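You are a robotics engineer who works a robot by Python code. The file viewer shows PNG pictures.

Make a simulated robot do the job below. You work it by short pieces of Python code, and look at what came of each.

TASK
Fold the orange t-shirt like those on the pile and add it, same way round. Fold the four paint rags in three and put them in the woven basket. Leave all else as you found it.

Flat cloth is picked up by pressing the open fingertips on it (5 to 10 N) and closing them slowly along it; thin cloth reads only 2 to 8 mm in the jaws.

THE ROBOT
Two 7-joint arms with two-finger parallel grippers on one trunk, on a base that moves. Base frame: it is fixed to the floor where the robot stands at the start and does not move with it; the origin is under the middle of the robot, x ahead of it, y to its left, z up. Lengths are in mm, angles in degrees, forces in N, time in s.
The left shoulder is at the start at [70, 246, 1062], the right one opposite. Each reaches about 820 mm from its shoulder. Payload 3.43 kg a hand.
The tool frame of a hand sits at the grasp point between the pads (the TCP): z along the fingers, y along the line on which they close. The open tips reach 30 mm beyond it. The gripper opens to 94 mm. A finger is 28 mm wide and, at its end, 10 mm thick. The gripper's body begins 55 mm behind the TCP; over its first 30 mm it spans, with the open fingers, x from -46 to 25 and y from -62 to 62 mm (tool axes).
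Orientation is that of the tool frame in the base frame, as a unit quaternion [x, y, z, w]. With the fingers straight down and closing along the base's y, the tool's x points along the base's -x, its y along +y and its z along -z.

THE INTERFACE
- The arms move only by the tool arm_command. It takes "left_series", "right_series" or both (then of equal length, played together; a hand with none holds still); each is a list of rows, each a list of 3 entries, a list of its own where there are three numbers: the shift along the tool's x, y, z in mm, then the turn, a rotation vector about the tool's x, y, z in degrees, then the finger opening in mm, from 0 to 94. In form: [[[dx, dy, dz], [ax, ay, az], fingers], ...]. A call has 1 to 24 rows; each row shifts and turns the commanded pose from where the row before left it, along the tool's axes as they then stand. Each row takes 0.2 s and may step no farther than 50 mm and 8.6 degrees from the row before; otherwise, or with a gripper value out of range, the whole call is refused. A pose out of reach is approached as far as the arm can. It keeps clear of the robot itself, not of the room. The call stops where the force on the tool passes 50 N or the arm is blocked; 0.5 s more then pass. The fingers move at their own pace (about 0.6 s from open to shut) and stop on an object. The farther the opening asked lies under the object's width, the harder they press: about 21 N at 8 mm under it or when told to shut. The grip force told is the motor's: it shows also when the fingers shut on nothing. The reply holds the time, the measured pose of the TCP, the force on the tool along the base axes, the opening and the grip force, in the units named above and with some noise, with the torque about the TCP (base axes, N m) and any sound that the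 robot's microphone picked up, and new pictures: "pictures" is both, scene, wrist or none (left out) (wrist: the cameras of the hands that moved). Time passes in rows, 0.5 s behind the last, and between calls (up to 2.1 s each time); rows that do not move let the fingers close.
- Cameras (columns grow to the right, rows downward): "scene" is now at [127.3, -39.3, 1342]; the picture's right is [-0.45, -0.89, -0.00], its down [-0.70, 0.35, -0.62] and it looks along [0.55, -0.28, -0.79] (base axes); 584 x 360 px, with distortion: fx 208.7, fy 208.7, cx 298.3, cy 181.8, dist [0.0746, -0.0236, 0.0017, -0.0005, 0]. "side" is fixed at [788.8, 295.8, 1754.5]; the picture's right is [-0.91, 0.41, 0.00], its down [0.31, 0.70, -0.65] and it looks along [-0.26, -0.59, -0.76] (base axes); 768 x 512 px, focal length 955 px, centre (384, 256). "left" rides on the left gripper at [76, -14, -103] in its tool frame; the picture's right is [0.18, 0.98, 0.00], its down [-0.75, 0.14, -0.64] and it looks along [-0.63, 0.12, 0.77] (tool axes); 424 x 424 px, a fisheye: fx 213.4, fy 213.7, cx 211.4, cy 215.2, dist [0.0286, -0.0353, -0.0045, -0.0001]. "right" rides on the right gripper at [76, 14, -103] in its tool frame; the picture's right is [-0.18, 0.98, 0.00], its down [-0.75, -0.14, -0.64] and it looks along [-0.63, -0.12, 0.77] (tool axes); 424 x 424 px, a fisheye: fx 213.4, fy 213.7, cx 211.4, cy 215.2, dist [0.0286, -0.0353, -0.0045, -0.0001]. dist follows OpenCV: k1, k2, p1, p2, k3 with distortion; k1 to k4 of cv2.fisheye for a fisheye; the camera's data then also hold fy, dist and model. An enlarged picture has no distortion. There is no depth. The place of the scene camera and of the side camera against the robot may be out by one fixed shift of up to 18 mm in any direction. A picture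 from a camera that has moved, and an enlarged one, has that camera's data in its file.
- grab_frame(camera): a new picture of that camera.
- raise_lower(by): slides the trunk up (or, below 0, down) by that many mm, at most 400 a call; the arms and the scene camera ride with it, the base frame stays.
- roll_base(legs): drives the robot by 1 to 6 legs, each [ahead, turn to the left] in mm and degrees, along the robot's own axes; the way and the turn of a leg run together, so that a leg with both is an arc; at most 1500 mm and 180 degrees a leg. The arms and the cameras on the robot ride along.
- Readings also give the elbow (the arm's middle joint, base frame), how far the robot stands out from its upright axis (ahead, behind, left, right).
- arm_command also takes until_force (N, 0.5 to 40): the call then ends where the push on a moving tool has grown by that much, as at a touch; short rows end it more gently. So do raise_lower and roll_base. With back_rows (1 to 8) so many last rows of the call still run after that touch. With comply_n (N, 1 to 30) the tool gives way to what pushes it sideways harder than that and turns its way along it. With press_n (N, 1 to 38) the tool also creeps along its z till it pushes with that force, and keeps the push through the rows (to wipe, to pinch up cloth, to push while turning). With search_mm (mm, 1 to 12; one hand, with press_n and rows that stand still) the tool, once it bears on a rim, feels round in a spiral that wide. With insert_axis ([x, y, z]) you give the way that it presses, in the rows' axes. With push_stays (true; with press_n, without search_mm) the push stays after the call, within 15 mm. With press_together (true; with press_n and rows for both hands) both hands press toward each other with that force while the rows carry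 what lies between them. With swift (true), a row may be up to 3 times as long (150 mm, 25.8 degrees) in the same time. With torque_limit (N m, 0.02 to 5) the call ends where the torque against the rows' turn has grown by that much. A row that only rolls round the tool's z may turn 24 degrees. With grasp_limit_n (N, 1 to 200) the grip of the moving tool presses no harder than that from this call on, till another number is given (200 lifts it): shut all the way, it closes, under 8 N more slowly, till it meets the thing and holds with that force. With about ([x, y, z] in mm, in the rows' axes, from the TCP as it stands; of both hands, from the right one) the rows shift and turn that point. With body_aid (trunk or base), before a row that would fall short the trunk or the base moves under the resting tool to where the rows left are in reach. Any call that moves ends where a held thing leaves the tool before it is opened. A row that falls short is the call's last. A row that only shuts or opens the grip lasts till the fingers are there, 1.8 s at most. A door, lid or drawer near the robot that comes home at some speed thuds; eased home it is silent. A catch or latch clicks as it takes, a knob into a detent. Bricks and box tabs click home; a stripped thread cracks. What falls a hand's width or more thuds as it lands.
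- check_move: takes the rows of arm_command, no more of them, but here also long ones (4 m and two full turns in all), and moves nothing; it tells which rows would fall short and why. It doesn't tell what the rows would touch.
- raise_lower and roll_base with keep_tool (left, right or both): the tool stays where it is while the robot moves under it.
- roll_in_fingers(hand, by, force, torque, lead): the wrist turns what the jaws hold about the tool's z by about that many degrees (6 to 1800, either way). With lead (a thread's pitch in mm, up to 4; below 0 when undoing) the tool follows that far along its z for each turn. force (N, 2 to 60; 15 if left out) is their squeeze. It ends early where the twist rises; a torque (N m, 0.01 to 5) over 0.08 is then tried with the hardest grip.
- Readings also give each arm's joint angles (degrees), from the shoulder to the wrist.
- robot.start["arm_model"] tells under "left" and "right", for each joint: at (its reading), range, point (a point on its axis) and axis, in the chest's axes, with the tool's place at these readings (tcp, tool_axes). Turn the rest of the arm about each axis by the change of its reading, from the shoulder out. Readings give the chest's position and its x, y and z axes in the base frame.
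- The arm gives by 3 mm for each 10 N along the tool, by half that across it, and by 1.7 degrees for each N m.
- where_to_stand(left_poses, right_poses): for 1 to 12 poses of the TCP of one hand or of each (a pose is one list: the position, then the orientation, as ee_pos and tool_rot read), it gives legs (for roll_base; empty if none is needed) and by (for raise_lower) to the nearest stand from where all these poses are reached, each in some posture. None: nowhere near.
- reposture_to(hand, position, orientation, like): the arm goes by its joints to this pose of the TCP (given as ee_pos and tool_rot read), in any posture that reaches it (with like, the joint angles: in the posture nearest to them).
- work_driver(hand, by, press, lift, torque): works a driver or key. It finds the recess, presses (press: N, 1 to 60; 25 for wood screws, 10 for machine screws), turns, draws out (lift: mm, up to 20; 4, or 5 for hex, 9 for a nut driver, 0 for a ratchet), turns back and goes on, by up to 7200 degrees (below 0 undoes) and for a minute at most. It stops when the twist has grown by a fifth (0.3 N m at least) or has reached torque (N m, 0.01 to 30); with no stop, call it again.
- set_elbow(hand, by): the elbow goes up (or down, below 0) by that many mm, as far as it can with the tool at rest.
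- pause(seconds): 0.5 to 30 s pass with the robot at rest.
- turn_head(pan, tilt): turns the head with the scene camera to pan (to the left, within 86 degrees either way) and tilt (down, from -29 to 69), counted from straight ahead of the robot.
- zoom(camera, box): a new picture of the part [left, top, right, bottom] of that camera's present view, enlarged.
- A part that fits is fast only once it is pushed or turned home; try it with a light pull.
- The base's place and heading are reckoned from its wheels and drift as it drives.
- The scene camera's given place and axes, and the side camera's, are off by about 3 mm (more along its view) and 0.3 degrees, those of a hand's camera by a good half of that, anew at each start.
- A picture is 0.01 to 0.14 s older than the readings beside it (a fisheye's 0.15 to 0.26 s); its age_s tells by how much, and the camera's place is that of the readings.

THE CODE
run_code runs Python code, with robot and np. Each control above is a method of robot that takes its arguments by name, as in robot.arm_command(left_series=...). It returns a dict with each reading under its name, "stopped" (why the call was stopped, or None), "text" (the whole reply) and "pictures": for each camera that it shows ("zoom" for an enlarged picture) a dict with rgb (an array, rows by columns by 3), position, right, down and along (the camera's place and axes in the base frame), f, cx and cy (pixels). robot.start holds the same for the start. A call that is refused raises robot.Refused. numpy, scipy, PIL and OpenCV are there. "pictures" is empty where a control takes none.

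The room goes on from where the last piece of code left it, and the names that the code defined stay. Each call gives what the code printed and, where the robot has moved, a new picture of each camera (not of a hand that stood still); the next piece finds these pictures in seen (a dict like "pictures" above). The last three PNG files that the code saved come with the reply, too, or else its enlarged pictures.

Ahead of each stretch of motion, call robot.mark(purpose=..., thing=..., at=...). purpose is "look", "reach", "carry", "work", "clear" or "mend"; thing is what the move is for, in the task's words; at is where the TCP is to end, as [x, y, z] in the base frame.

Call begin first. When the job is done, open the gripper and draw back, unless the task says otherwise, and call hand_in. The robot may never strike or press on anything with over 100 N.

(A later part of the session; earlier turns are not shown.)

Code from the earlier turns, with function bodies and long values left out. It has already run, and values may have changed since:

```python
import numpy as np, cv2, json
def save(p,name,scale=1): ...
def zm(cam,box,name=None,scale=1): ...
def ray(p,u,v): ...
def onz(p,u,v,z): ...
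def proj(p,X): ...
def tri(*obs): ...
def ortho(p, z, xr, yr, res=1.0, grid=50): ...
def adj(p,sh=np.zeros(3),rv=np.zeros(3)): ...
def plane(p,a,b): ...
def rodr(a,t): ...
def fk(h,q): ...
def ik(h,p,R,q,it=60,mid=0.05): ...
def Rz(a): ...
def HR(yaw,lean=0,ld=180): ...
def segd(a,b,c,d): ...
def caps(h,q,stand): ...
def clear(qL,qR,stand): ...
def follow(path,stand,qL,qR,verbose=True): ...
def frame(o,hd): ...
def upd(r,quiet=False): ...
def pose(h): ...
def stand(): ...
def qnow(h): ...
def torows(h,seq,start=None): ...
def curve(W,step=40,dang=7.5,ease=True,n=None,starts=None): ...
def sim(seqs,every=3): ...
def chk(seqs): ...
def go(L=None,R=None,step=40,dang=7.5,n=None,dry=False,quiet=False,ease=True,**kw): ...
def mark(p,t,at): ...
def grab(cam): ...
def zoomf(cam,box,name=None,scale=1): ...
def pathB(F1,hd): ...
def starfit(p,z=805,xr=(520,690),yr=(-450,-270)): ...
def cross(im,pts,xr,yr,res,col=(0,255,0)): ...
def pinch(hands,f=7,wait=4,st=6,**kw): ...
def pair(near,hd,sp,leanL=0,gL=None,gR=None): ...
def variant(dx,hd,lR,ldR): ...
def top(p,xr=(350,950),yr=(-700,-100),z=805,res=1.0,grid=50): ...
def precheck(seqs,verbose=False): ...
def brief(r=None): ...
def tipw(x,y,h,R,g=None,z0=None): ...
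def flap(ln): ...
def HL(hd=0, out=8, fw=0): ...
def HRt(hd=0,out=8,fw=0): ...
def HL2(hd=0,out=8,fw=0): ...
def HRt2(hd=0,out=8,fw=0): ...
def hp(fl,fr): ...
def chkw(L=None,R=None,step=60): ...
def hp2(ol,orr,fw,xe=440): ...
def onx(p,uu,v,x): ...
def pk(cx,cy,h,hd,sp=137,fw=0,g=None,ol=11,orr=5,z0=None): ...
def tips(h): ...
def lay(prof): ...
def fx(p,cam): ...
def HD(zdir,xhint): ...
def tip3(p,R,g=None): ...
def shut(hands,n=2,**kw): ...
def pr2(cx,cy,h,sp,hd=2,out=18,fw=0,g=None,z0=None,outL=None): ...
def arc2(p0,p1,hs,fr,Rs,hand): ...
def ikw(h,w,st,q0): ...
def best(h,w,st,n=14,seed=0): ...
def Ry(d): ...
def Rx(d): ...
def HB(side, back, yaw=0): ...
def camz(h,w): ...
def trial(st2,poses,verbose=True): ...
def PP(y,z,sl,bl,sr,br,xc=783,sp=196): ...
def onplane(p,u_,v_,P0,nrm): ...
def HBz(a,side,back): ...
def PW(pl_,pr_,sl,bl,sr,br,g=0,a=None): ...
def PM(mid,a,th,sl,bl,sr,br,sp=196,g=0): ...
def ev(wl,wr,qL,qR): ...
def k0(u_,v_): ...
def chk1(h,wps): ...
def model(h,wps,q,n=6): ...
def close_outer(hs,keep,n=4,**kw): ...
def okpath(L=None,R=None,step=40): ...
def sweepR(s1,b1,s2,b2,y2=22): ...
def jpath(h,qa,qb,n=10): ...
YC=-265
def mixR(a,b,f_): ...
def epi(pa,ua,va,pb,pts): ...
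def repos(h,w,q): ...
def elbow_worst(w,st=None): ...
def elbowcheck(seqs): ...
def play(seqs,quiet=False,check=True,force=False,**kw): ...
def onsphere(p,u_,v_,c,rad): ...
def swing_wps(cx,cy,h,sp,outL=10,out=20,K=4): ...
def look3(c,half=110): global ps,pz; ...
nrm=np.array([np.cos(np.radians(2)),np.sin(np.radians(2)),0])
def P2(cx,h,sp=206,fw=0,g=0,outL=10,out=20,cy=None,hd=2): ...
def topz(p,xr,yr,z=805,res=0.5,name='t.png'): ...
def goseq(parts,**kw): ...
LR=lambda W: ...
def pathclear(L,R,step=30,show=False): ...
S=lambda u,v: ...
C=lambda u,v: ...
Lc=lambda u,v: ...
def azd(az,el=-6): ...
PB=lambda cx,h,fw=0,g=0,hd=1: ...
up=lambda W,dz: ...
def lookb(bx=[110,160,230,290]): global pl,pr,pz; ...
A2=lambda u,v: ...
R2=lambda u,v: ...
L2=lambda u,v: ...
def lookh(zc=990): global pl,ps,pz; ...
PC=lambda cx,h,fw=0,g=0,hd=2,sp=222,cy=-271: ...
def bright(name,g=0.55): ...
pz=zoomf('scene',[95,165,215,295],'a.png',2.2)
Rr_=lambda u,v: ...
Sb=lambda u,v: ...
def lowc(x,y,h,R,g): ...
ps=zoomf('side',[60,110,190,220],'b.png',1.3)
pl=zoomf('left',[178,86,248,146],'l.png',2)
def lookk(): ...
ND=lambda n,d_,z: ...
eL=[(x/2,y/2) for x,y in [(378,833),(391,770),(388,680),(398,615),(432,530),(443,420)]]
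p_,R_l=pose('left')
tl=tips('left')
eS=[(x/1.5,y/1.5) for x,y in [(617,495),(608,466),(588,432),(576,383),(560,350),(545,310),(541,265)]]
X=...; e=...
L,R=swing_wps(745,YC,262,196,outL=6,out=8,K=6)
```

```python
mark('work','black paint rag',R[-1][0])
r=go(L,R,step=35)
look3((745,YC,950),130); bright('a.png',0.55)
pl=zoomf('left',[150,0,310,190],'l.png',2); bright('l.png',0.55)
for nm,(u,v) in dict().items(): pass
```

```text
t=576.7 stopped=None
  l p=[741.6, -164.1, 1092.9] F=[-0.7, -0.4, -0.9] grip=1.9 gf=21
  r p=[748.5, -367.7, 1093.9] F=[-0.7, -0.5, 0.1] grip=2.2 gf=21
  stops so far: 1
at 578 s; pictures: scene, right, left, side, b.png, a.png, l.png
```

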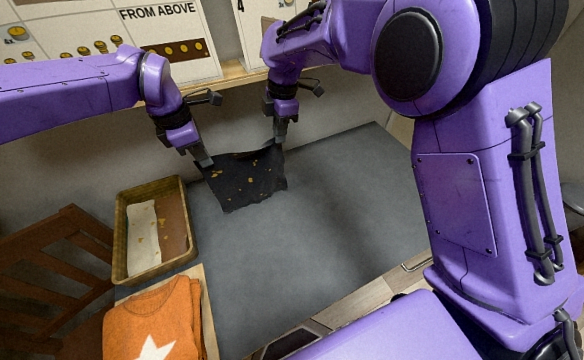

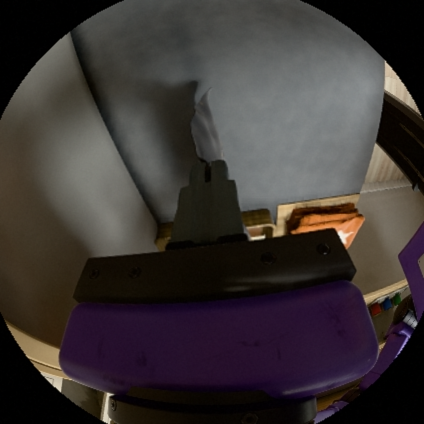

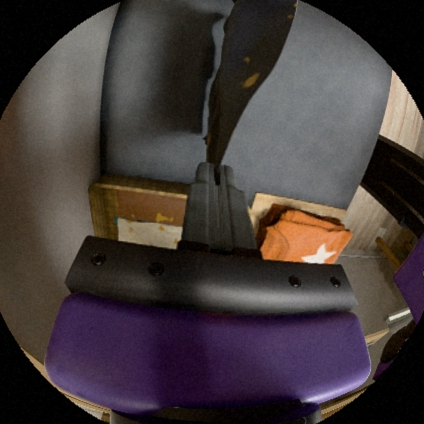

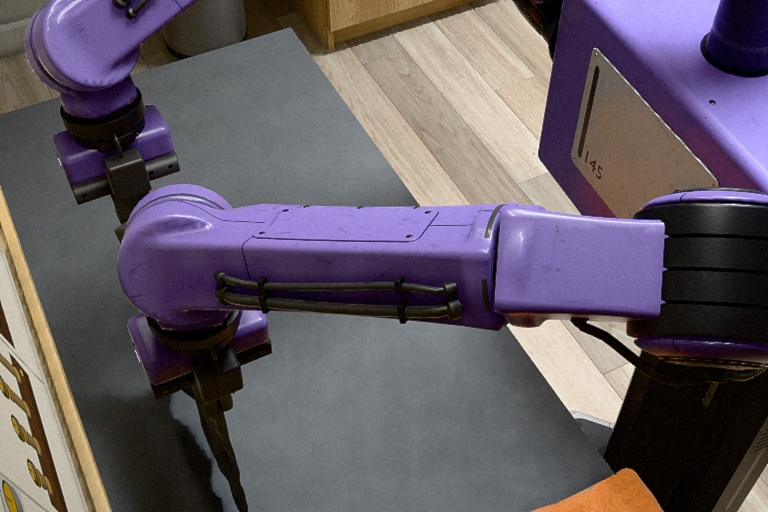

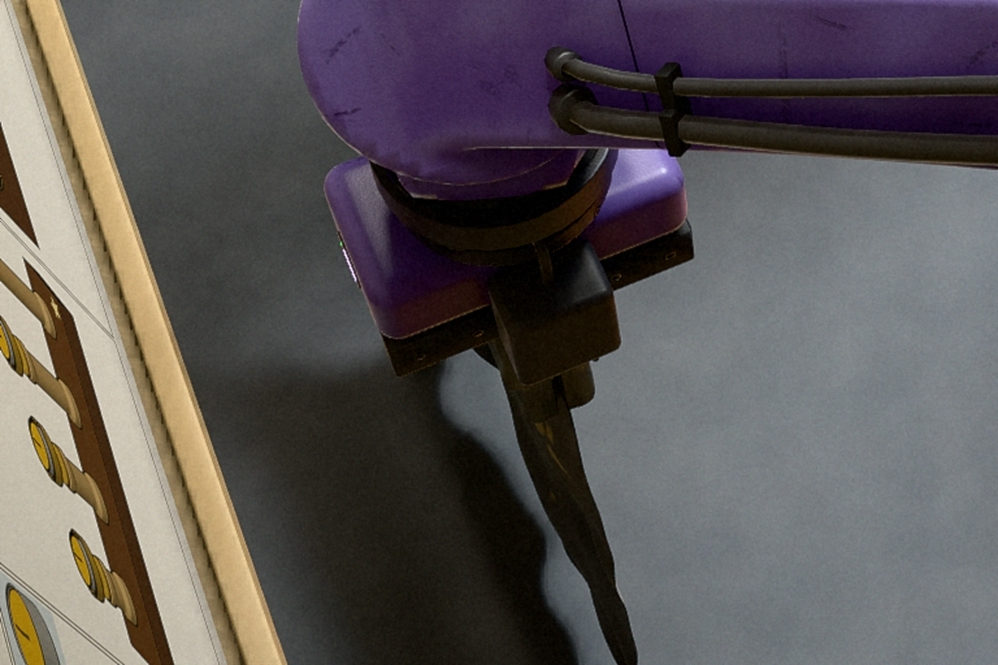

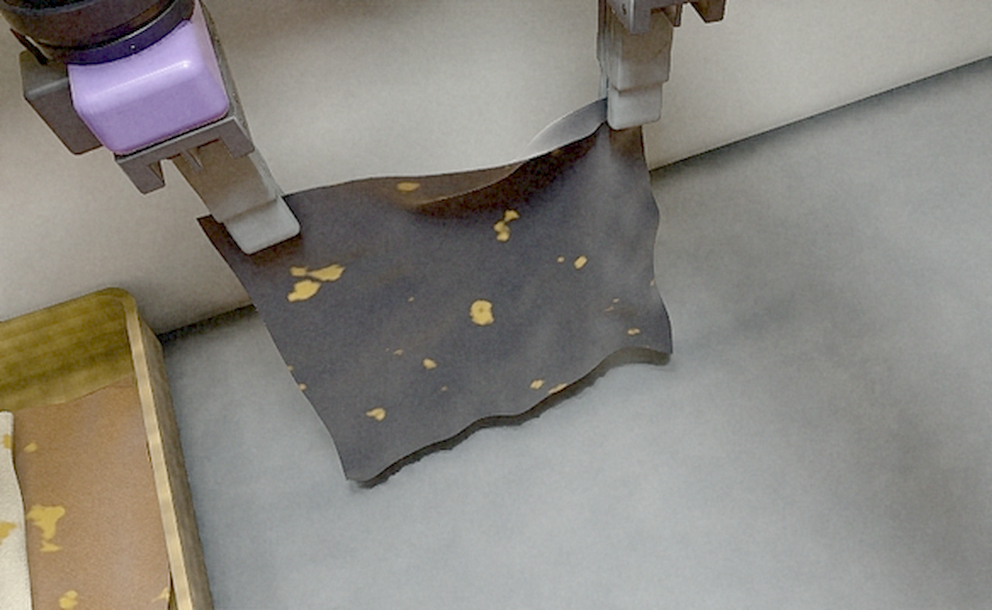

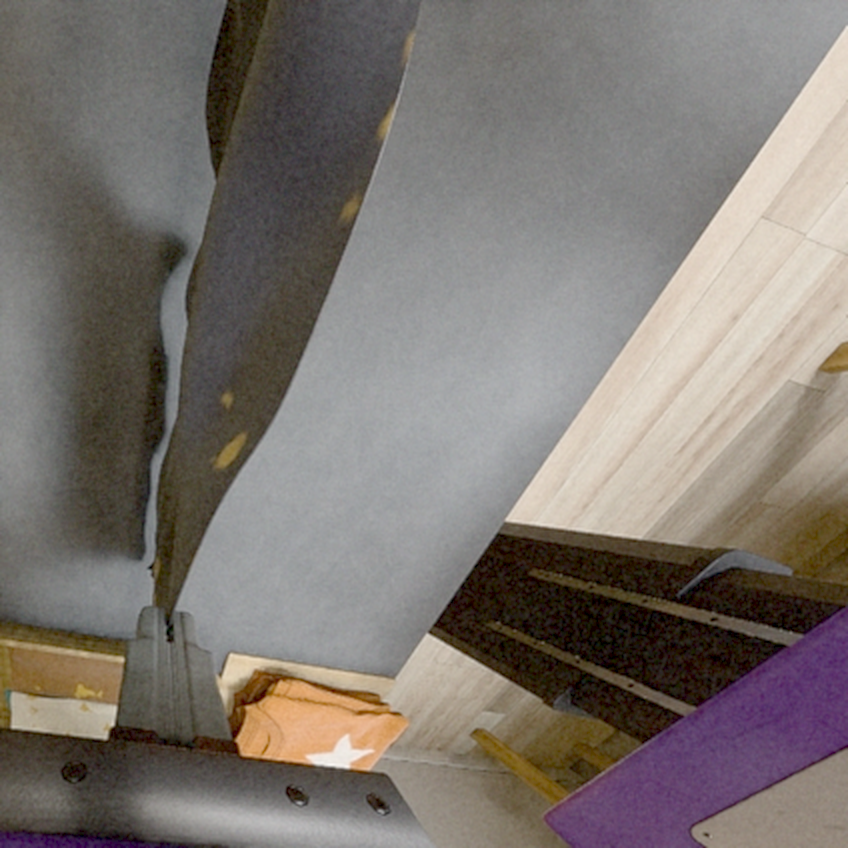

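```python
import inspect
print(tips('left'),tips('right'))
```

```text
[ 741.69778778 -167.36059243 1063.07787777] [ 748.43526135 -363.55084086 1064.18838127]
at 578 s; pictures: none, as the robot has not moved
```

```python
look3((745,YC,940),130); bright('a.png'); bright('b.png')
print(pz['rgb'].shape, nrm)
brief()
```

```text
(359, 584, 3) [0.99939083 0.0348995  0.        ]
t=576.7 stopped=None
  l p=[741.6, -164.1, 1092.9] F=[-0.7, -0.4, -0.9] grip=1.9 gf=21
  r p=[748.5, -367.7, 1093.9] F=[-0.7, -0.5, 0.1] grip=2.2 gf=21
  stops so far: 1
at 578 s; pictures: a.png, b.png
```

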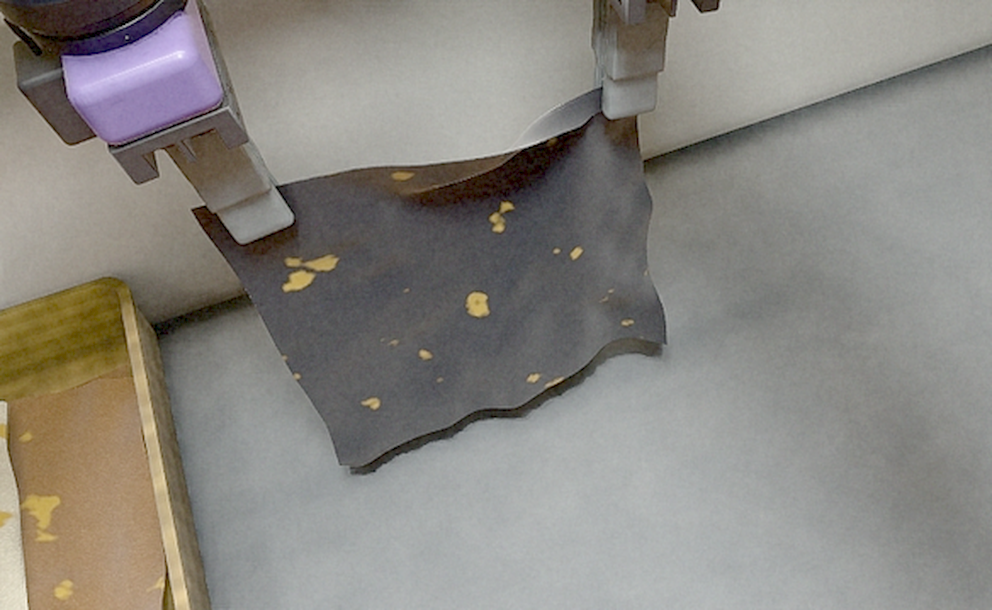

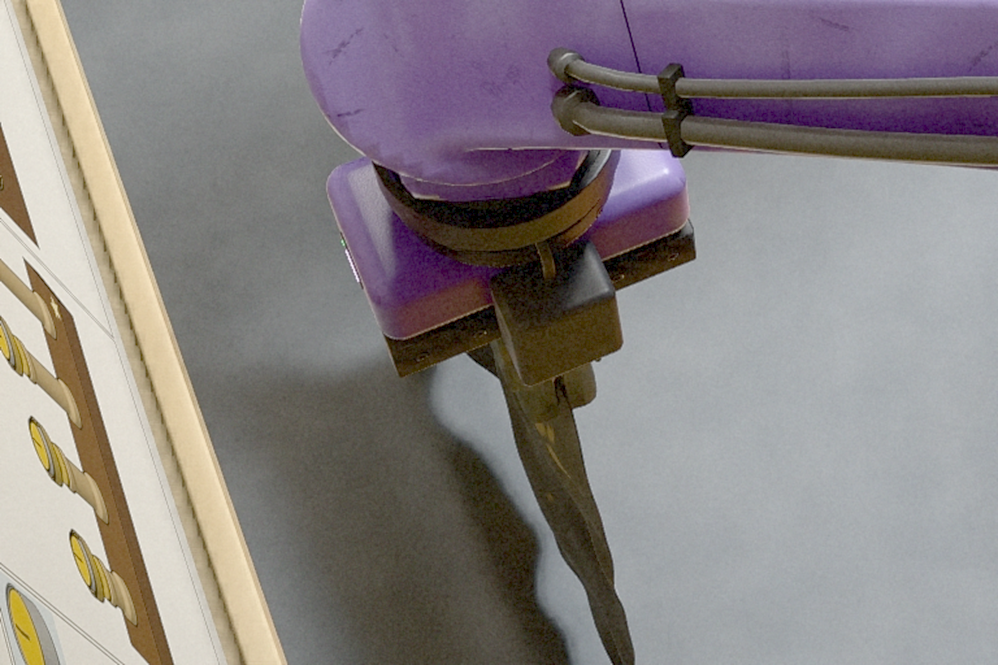

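```python
for n,(u,v) in dict(tl=(192,209),bl=(340,464),b1=(400,445),b2=(490,409),b3=(560,380),b4=(620,339),br=(667,344),tr=(637,116),r1=(652,210),tm=(420,165),tm2=(520,148),tm3=(600,90)).items():
    print(n,onplane(pz,u/1.7,v/1.7,(745,YC,0),nrm).round())
```

```text
tl [ 741. -139. 1083.]
bl [ 741. -141.  837.]
b1 [ 742. -181.  832.]
b2 [ 744. -245.  834.]
b3 [ 746. -297.  837.]
b4 [ 748. -344.  858.]
br [ 749. -379.  831.]
tr [ 749. -370. 1053.]
r1 [ 749. -375.  974.]
tm [ 744. -248. 1066.]
tm2 [ 746. -302. 1056.]
tm3 [ 748. -351. 1079.]
at 578 s; pictures: none, as the robot has not moved
```

```python
W=[P2(737,230,199,0,0,outL=6,out=8),P2(702,204,202,-2,0,outL=6,out=8),P2(640,153,204,-5,0,outL=6,out=8),P2(575,86,205,-7,0,outL=6,out=8),P2(532,38,205,-6,0,outL=6,out=8),P2(511,22,205,-3,0,outL=6,out=8)]
print(pathclear(*LR(W)))
mark('work','black paint rag',W[-1][0][0])
go(*LR(W),step=32)
look3((630,YC,805),130); topz(pz,(470,800),(-430,-110)); bright('a.png'); bright('b.png'); bright('t.png')
```

```text
{'arms': np.int64(85), 'shelf': np.int64(32), 'wall': np.int64(134), 'span': (np.int64(198), np.int64(205)), 'err': array([0, 0]), 'ok': 13}
t=581.4 stopped=None
  l p=[505.6, -167.8, 853.5] F=[-0.4, -0.1, -1.0] grip=1.9 gf=21
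  r p=[512.9, -379.8, 854.3] F=[0.5, 0.0, -0.3] grip=2.2 gf=21
  stops so far: 1
at 581 s; pictures: scene, right, left, side, a.png, b.png, t.png
```

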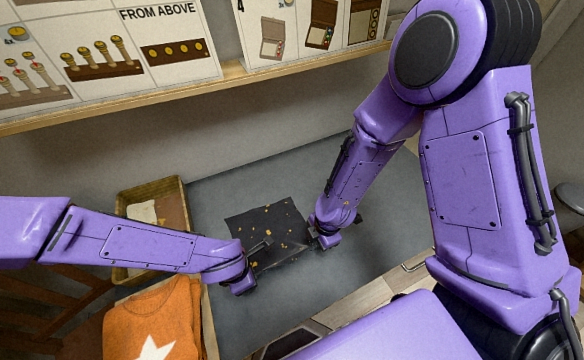

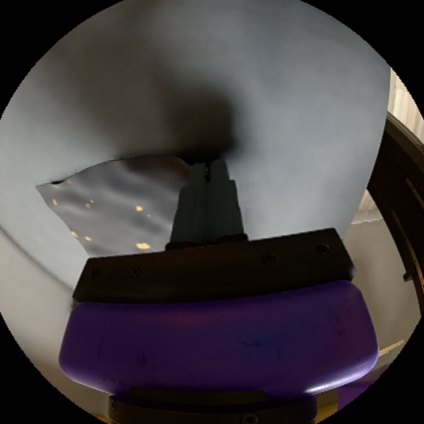

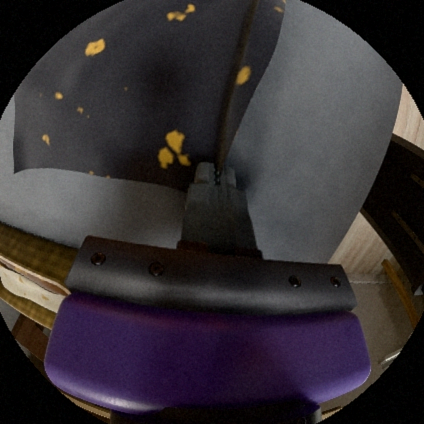

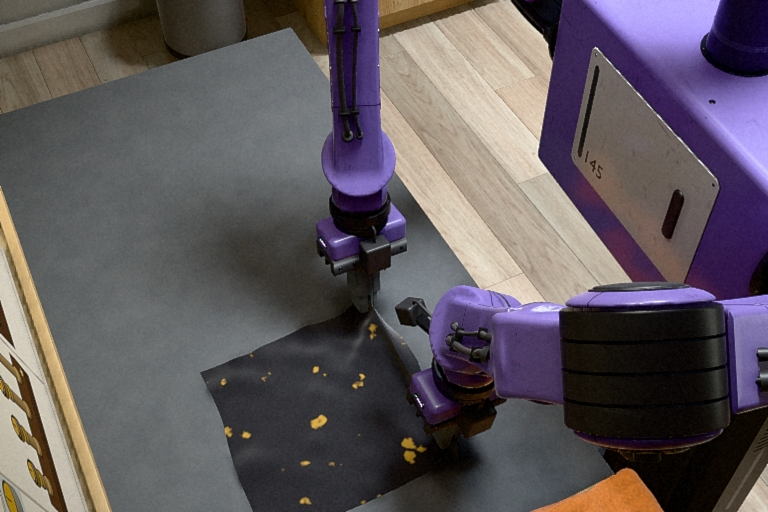

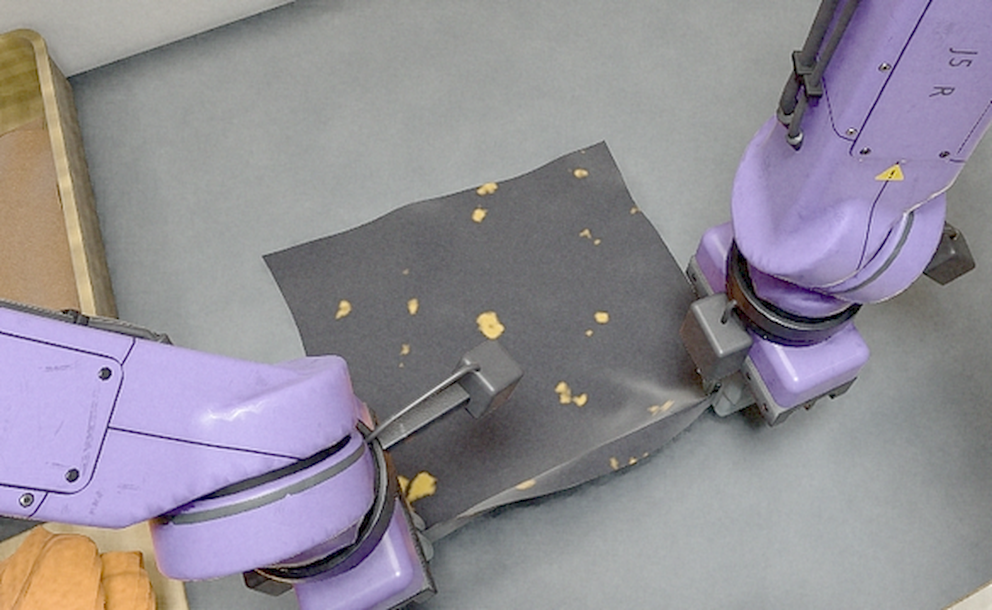

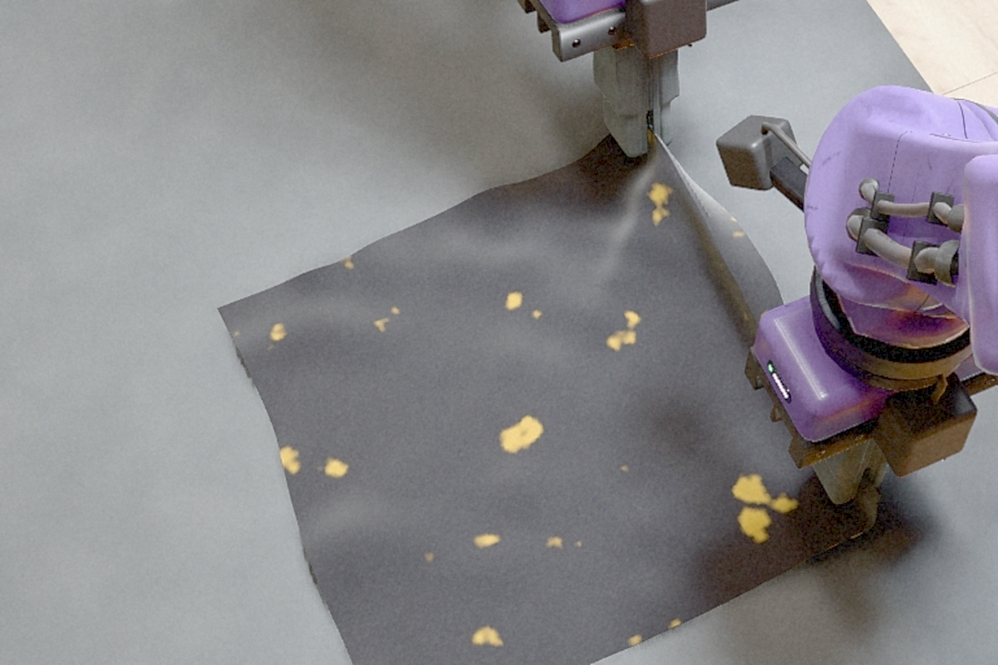

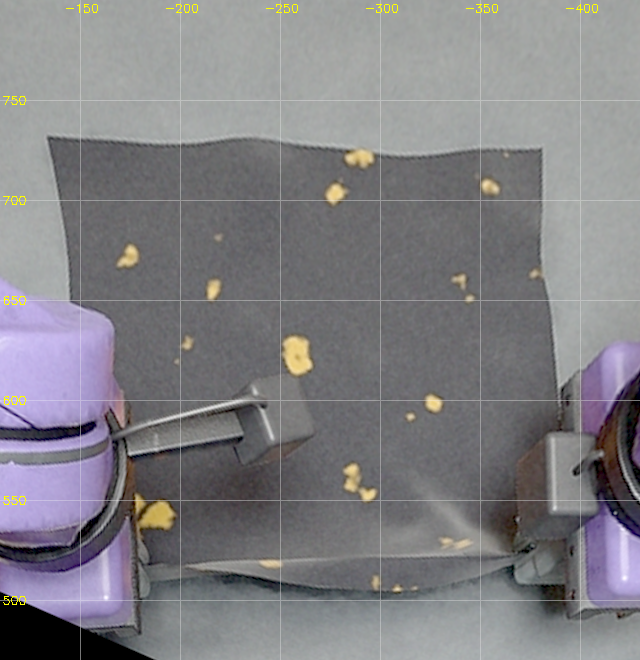

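```python
pl=zoomf('left',[130,0,330,200],'l.png',2); bright('l.png')
pr=zoomf('right',[120,100,280,260],'r.png',2); bright('r.png')
ps=zoomf('side',[330,280,450,400],'b.png',1.5); bright('b.png')
```

```text
at 581 s; pictures: l.png, r.png, b.png
```

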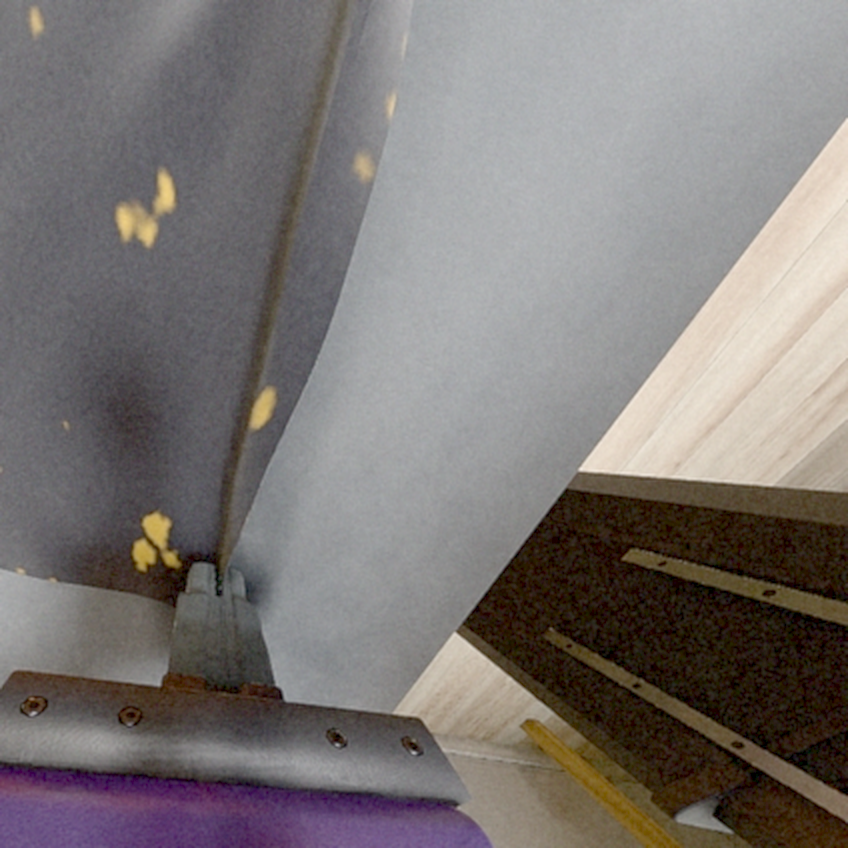

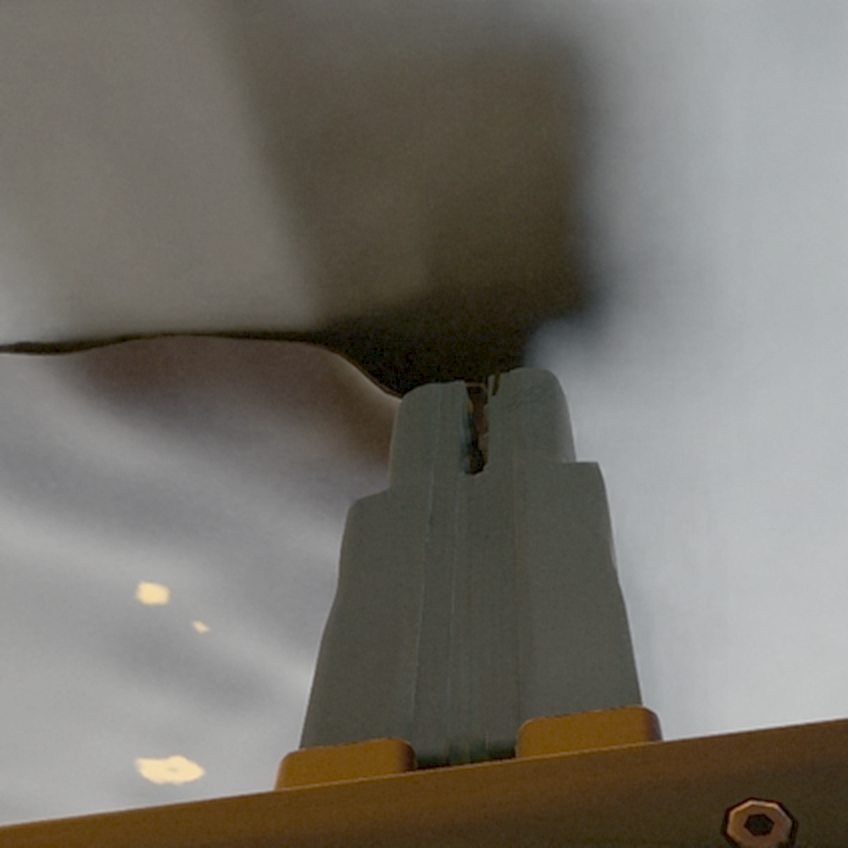

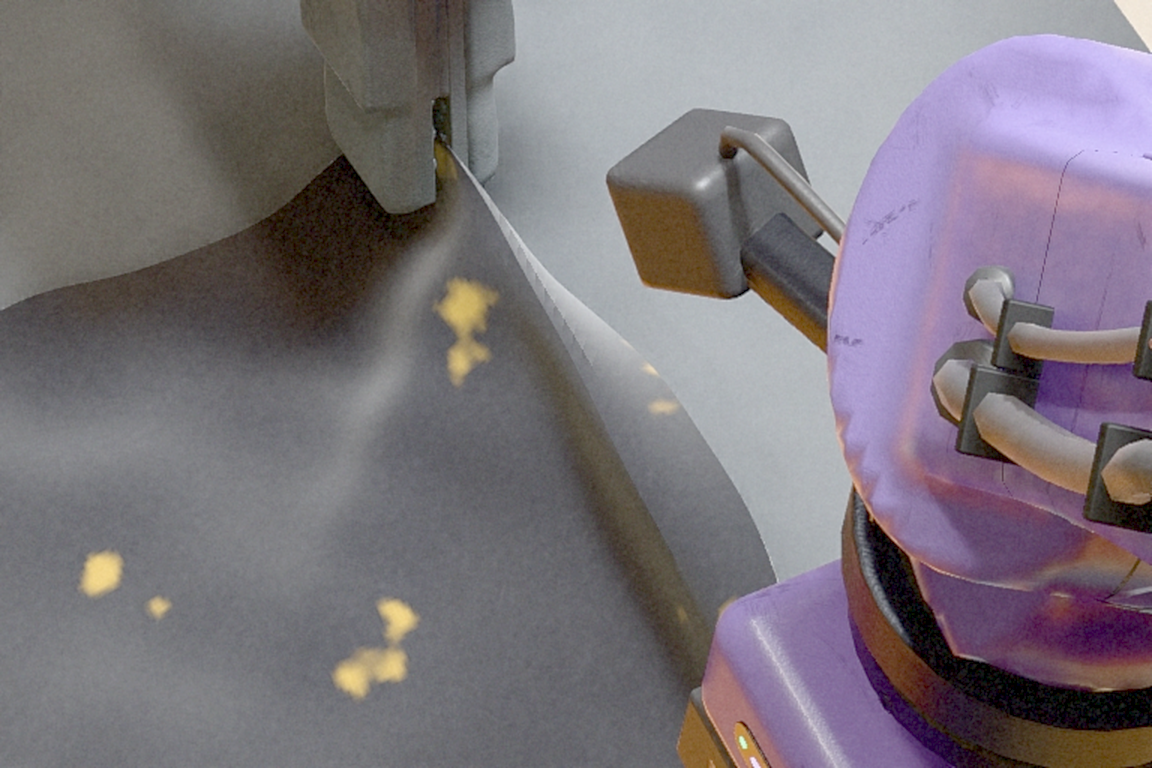

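```python
cy=-272
W=[P2(525,44,207,4,0,outL=6,out=8,cy=-273,hd=1.5),P2(552,62,209,14,0,outL=6,out=8,cy=-273,hd=0),P2(586,62,210,22,0,outL=6,out=8,cy=cy,hd=-2),P2(613,42,210,28,0,outL=6,out=8,cy=cy,hd=-3.5),P2(634,15,210,32,0,outL=6,out=8,cy=cy,hd=-4)]
print(pathclear(*LR(W)))
mark('work','black paint rag',W[-1][0][0])
go(*LR(W),step=26)
look3((640,YC,805),130); topz(pz,(470,800),(-430,-110)); bright('a.png'); bright('b.png'); bright('t.png')
```

```text
{'arms': np.int64(93), 'shelf': np.int64(137), 'wall': np.int64(141), 'span': (np.int64(206), np.int64(210)), 'err': array([0, 0]), 'ok': 8}
t=583.8 stopped=None
  l p=[656.6, -166.4, 842.4] F=[0.1, -3.7, -0.4] grip=1.9 gf=21
  r p=[642.3, -381.3, 841.8] F=[-0.6, 1.9, 0.8] grip=2.2 gf=21
  stops so far: 1
at 584 s; pictures: scene, right, left, side, a.png, b.png, t.png
```

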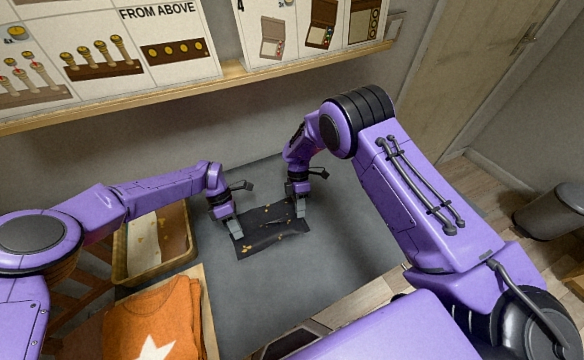

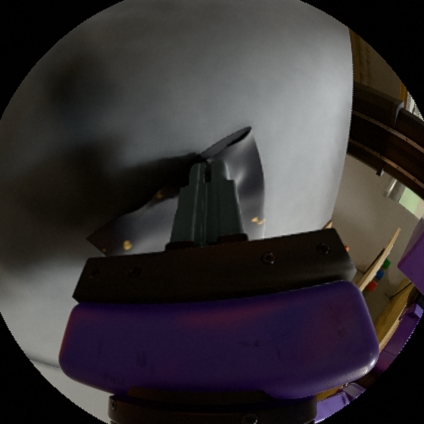

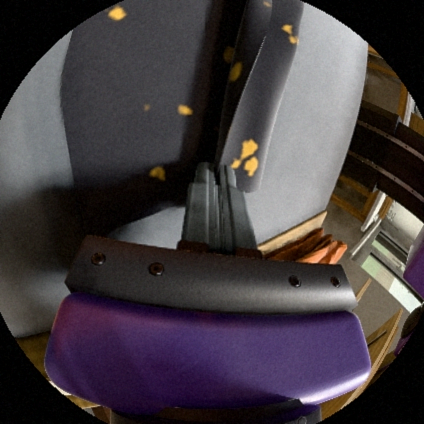

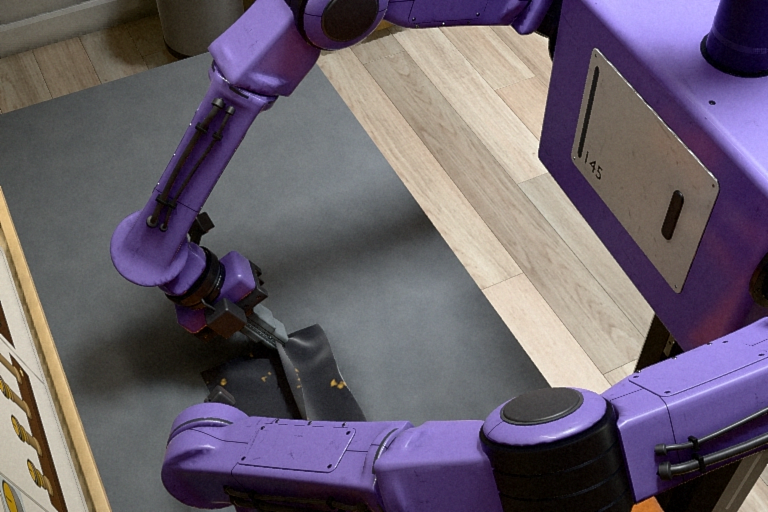

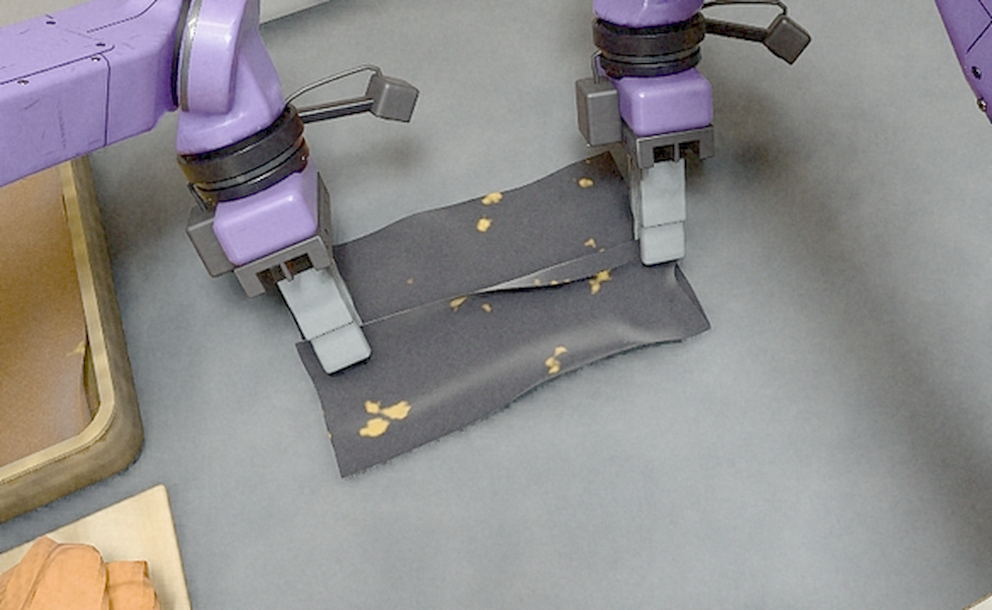

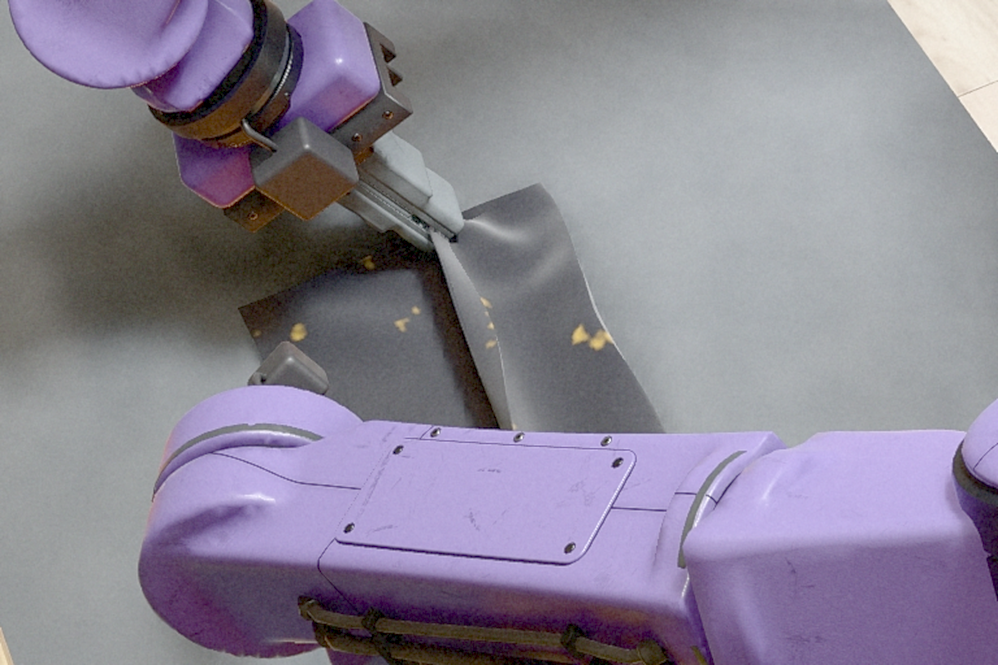

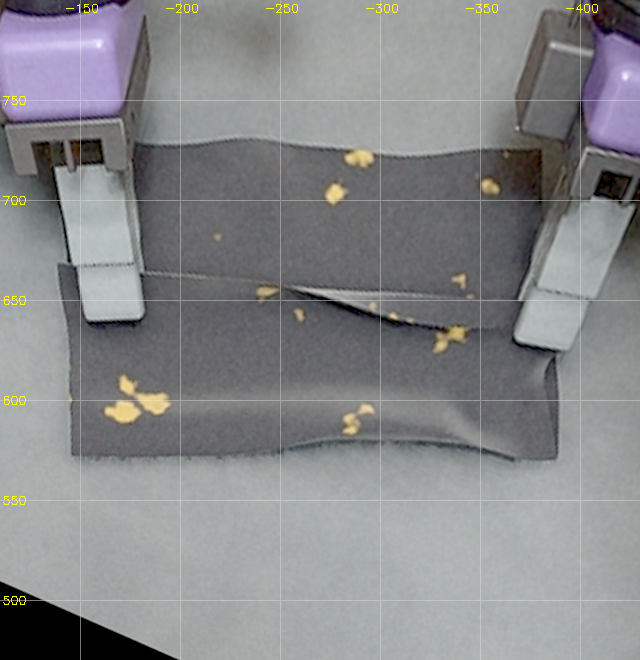

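```python
P=lambda x,h,fw,g,sp=208:P2(x,h,sp,fw,g,outL=6,out=8,cy=cy,hd=-4)
x=634
A=[P(x,14,31.5,14)]
B=[P(x+6,14,28,15),P(x+22,14,19,17),P(x+36,22,14,22),P(x+38,50,12,28)]
print(pathclear(*LR(A+B)))
mark('clear','black paint rag',B[-1][0][0])
goseq([LR(A)+(20,1),LR(B)+(14,None)])
look3((640,YC,805),130); topz(pz,(470,800),(-430,-110)); bright('a.png'); bright('b.png'); bright('t.png')
```

```text
{'arms': np.int64(95), 'shelf': np.int64(114), 'wall': np.int64(144), 'span': (np.int64(208), np.int64(208)), 'err': array([0, 0]), 'ok': 6}
t=586.0 stopped=None
  l p=[686.3, -165.2, 880.5] F=[-0.2, -1.0, -0.6] grip=26.7 gf=0
  r p=[670.6, -380.8, 880.9] F=[-0.3, -0.4, -0.6] grip=28.2 gf=0
  stops so far: 1
at 586 s; pictures: scene, right, left, side, a.png, b.png, t.png
```

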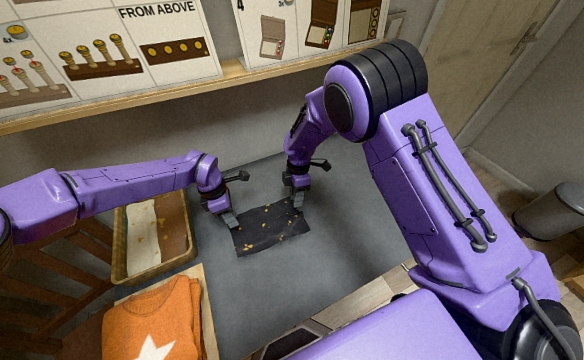

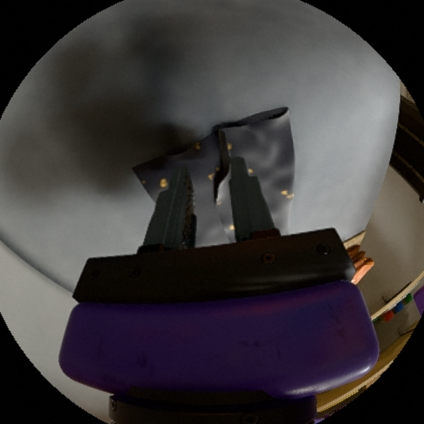

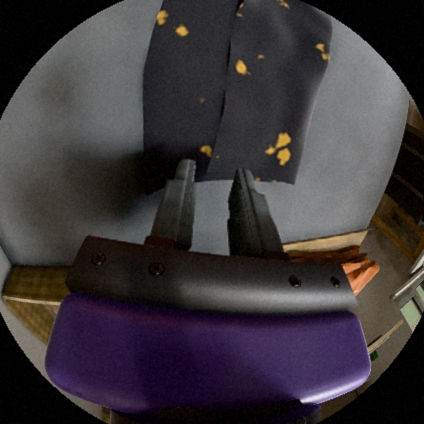

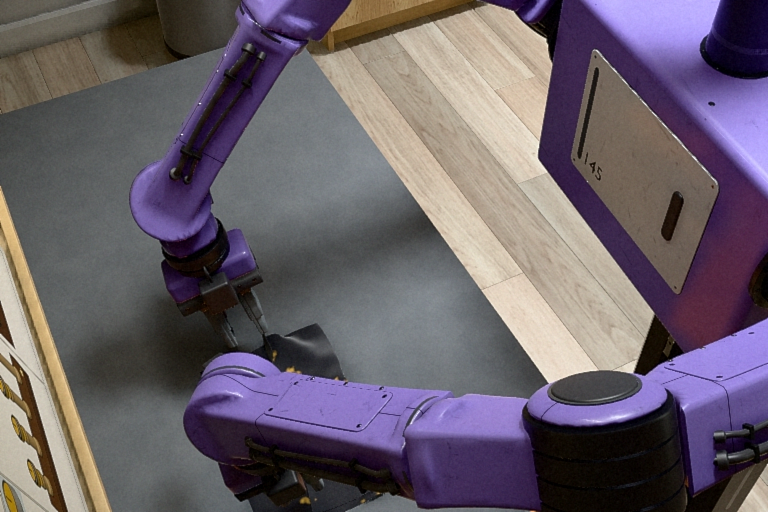

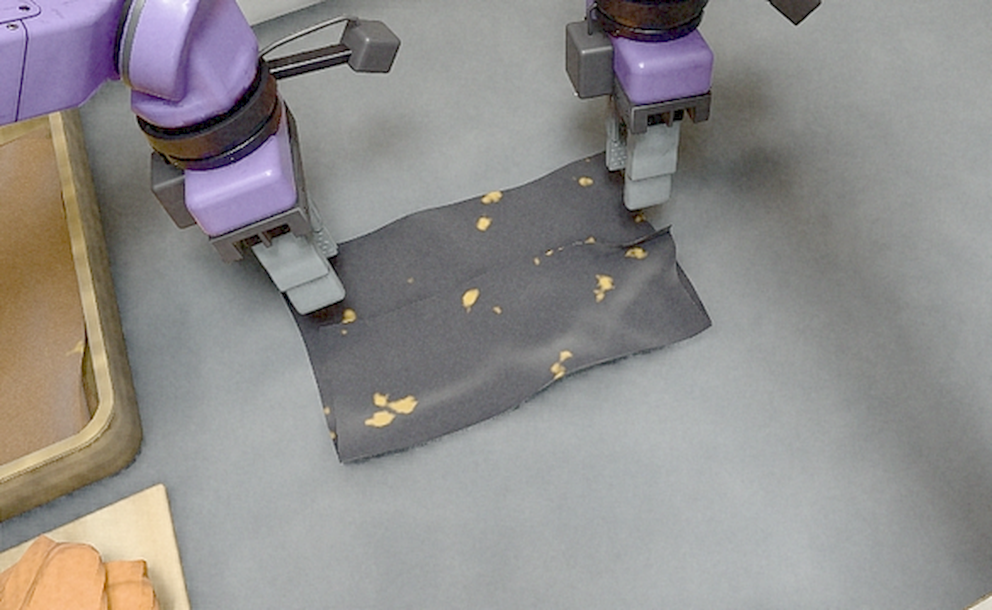

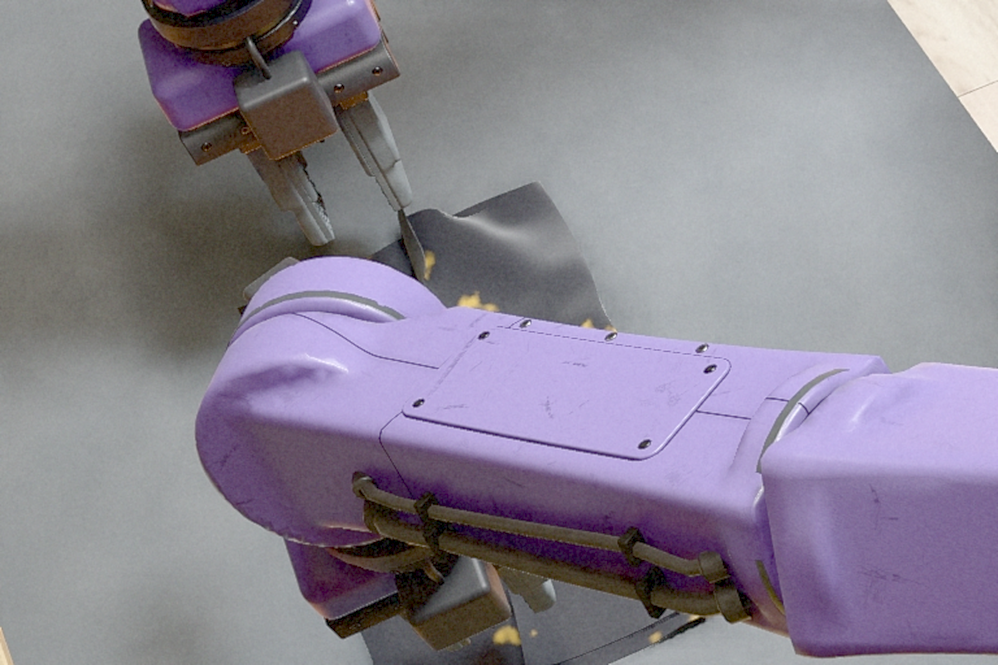

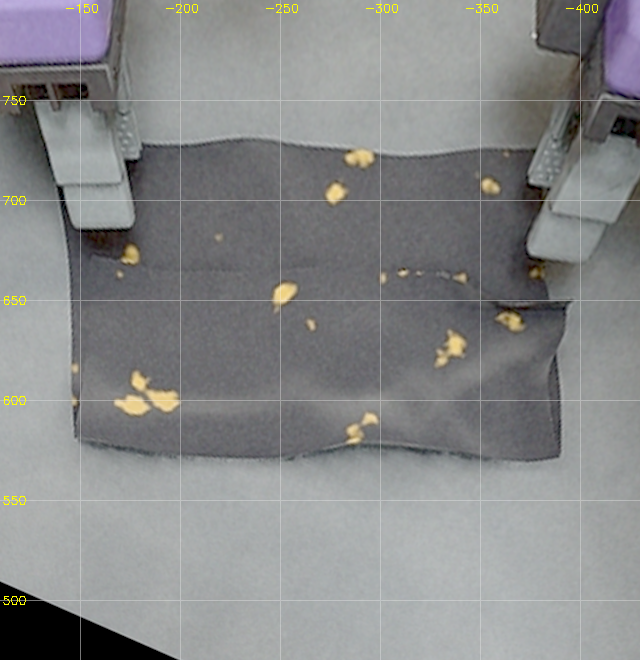

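```python
pr=zoomf('right',[170,90,310,230],'r.png',2); bright('r.png')
pl=zoomf('left',[170,0,350,190],'l.png',2); bright('l.png')
ps=zoomf('side',[240,300,350,400],'b.png',1.5); bright('b.png')
```

```text
at 586 s; pictures: r.png, l.png, b.png
```

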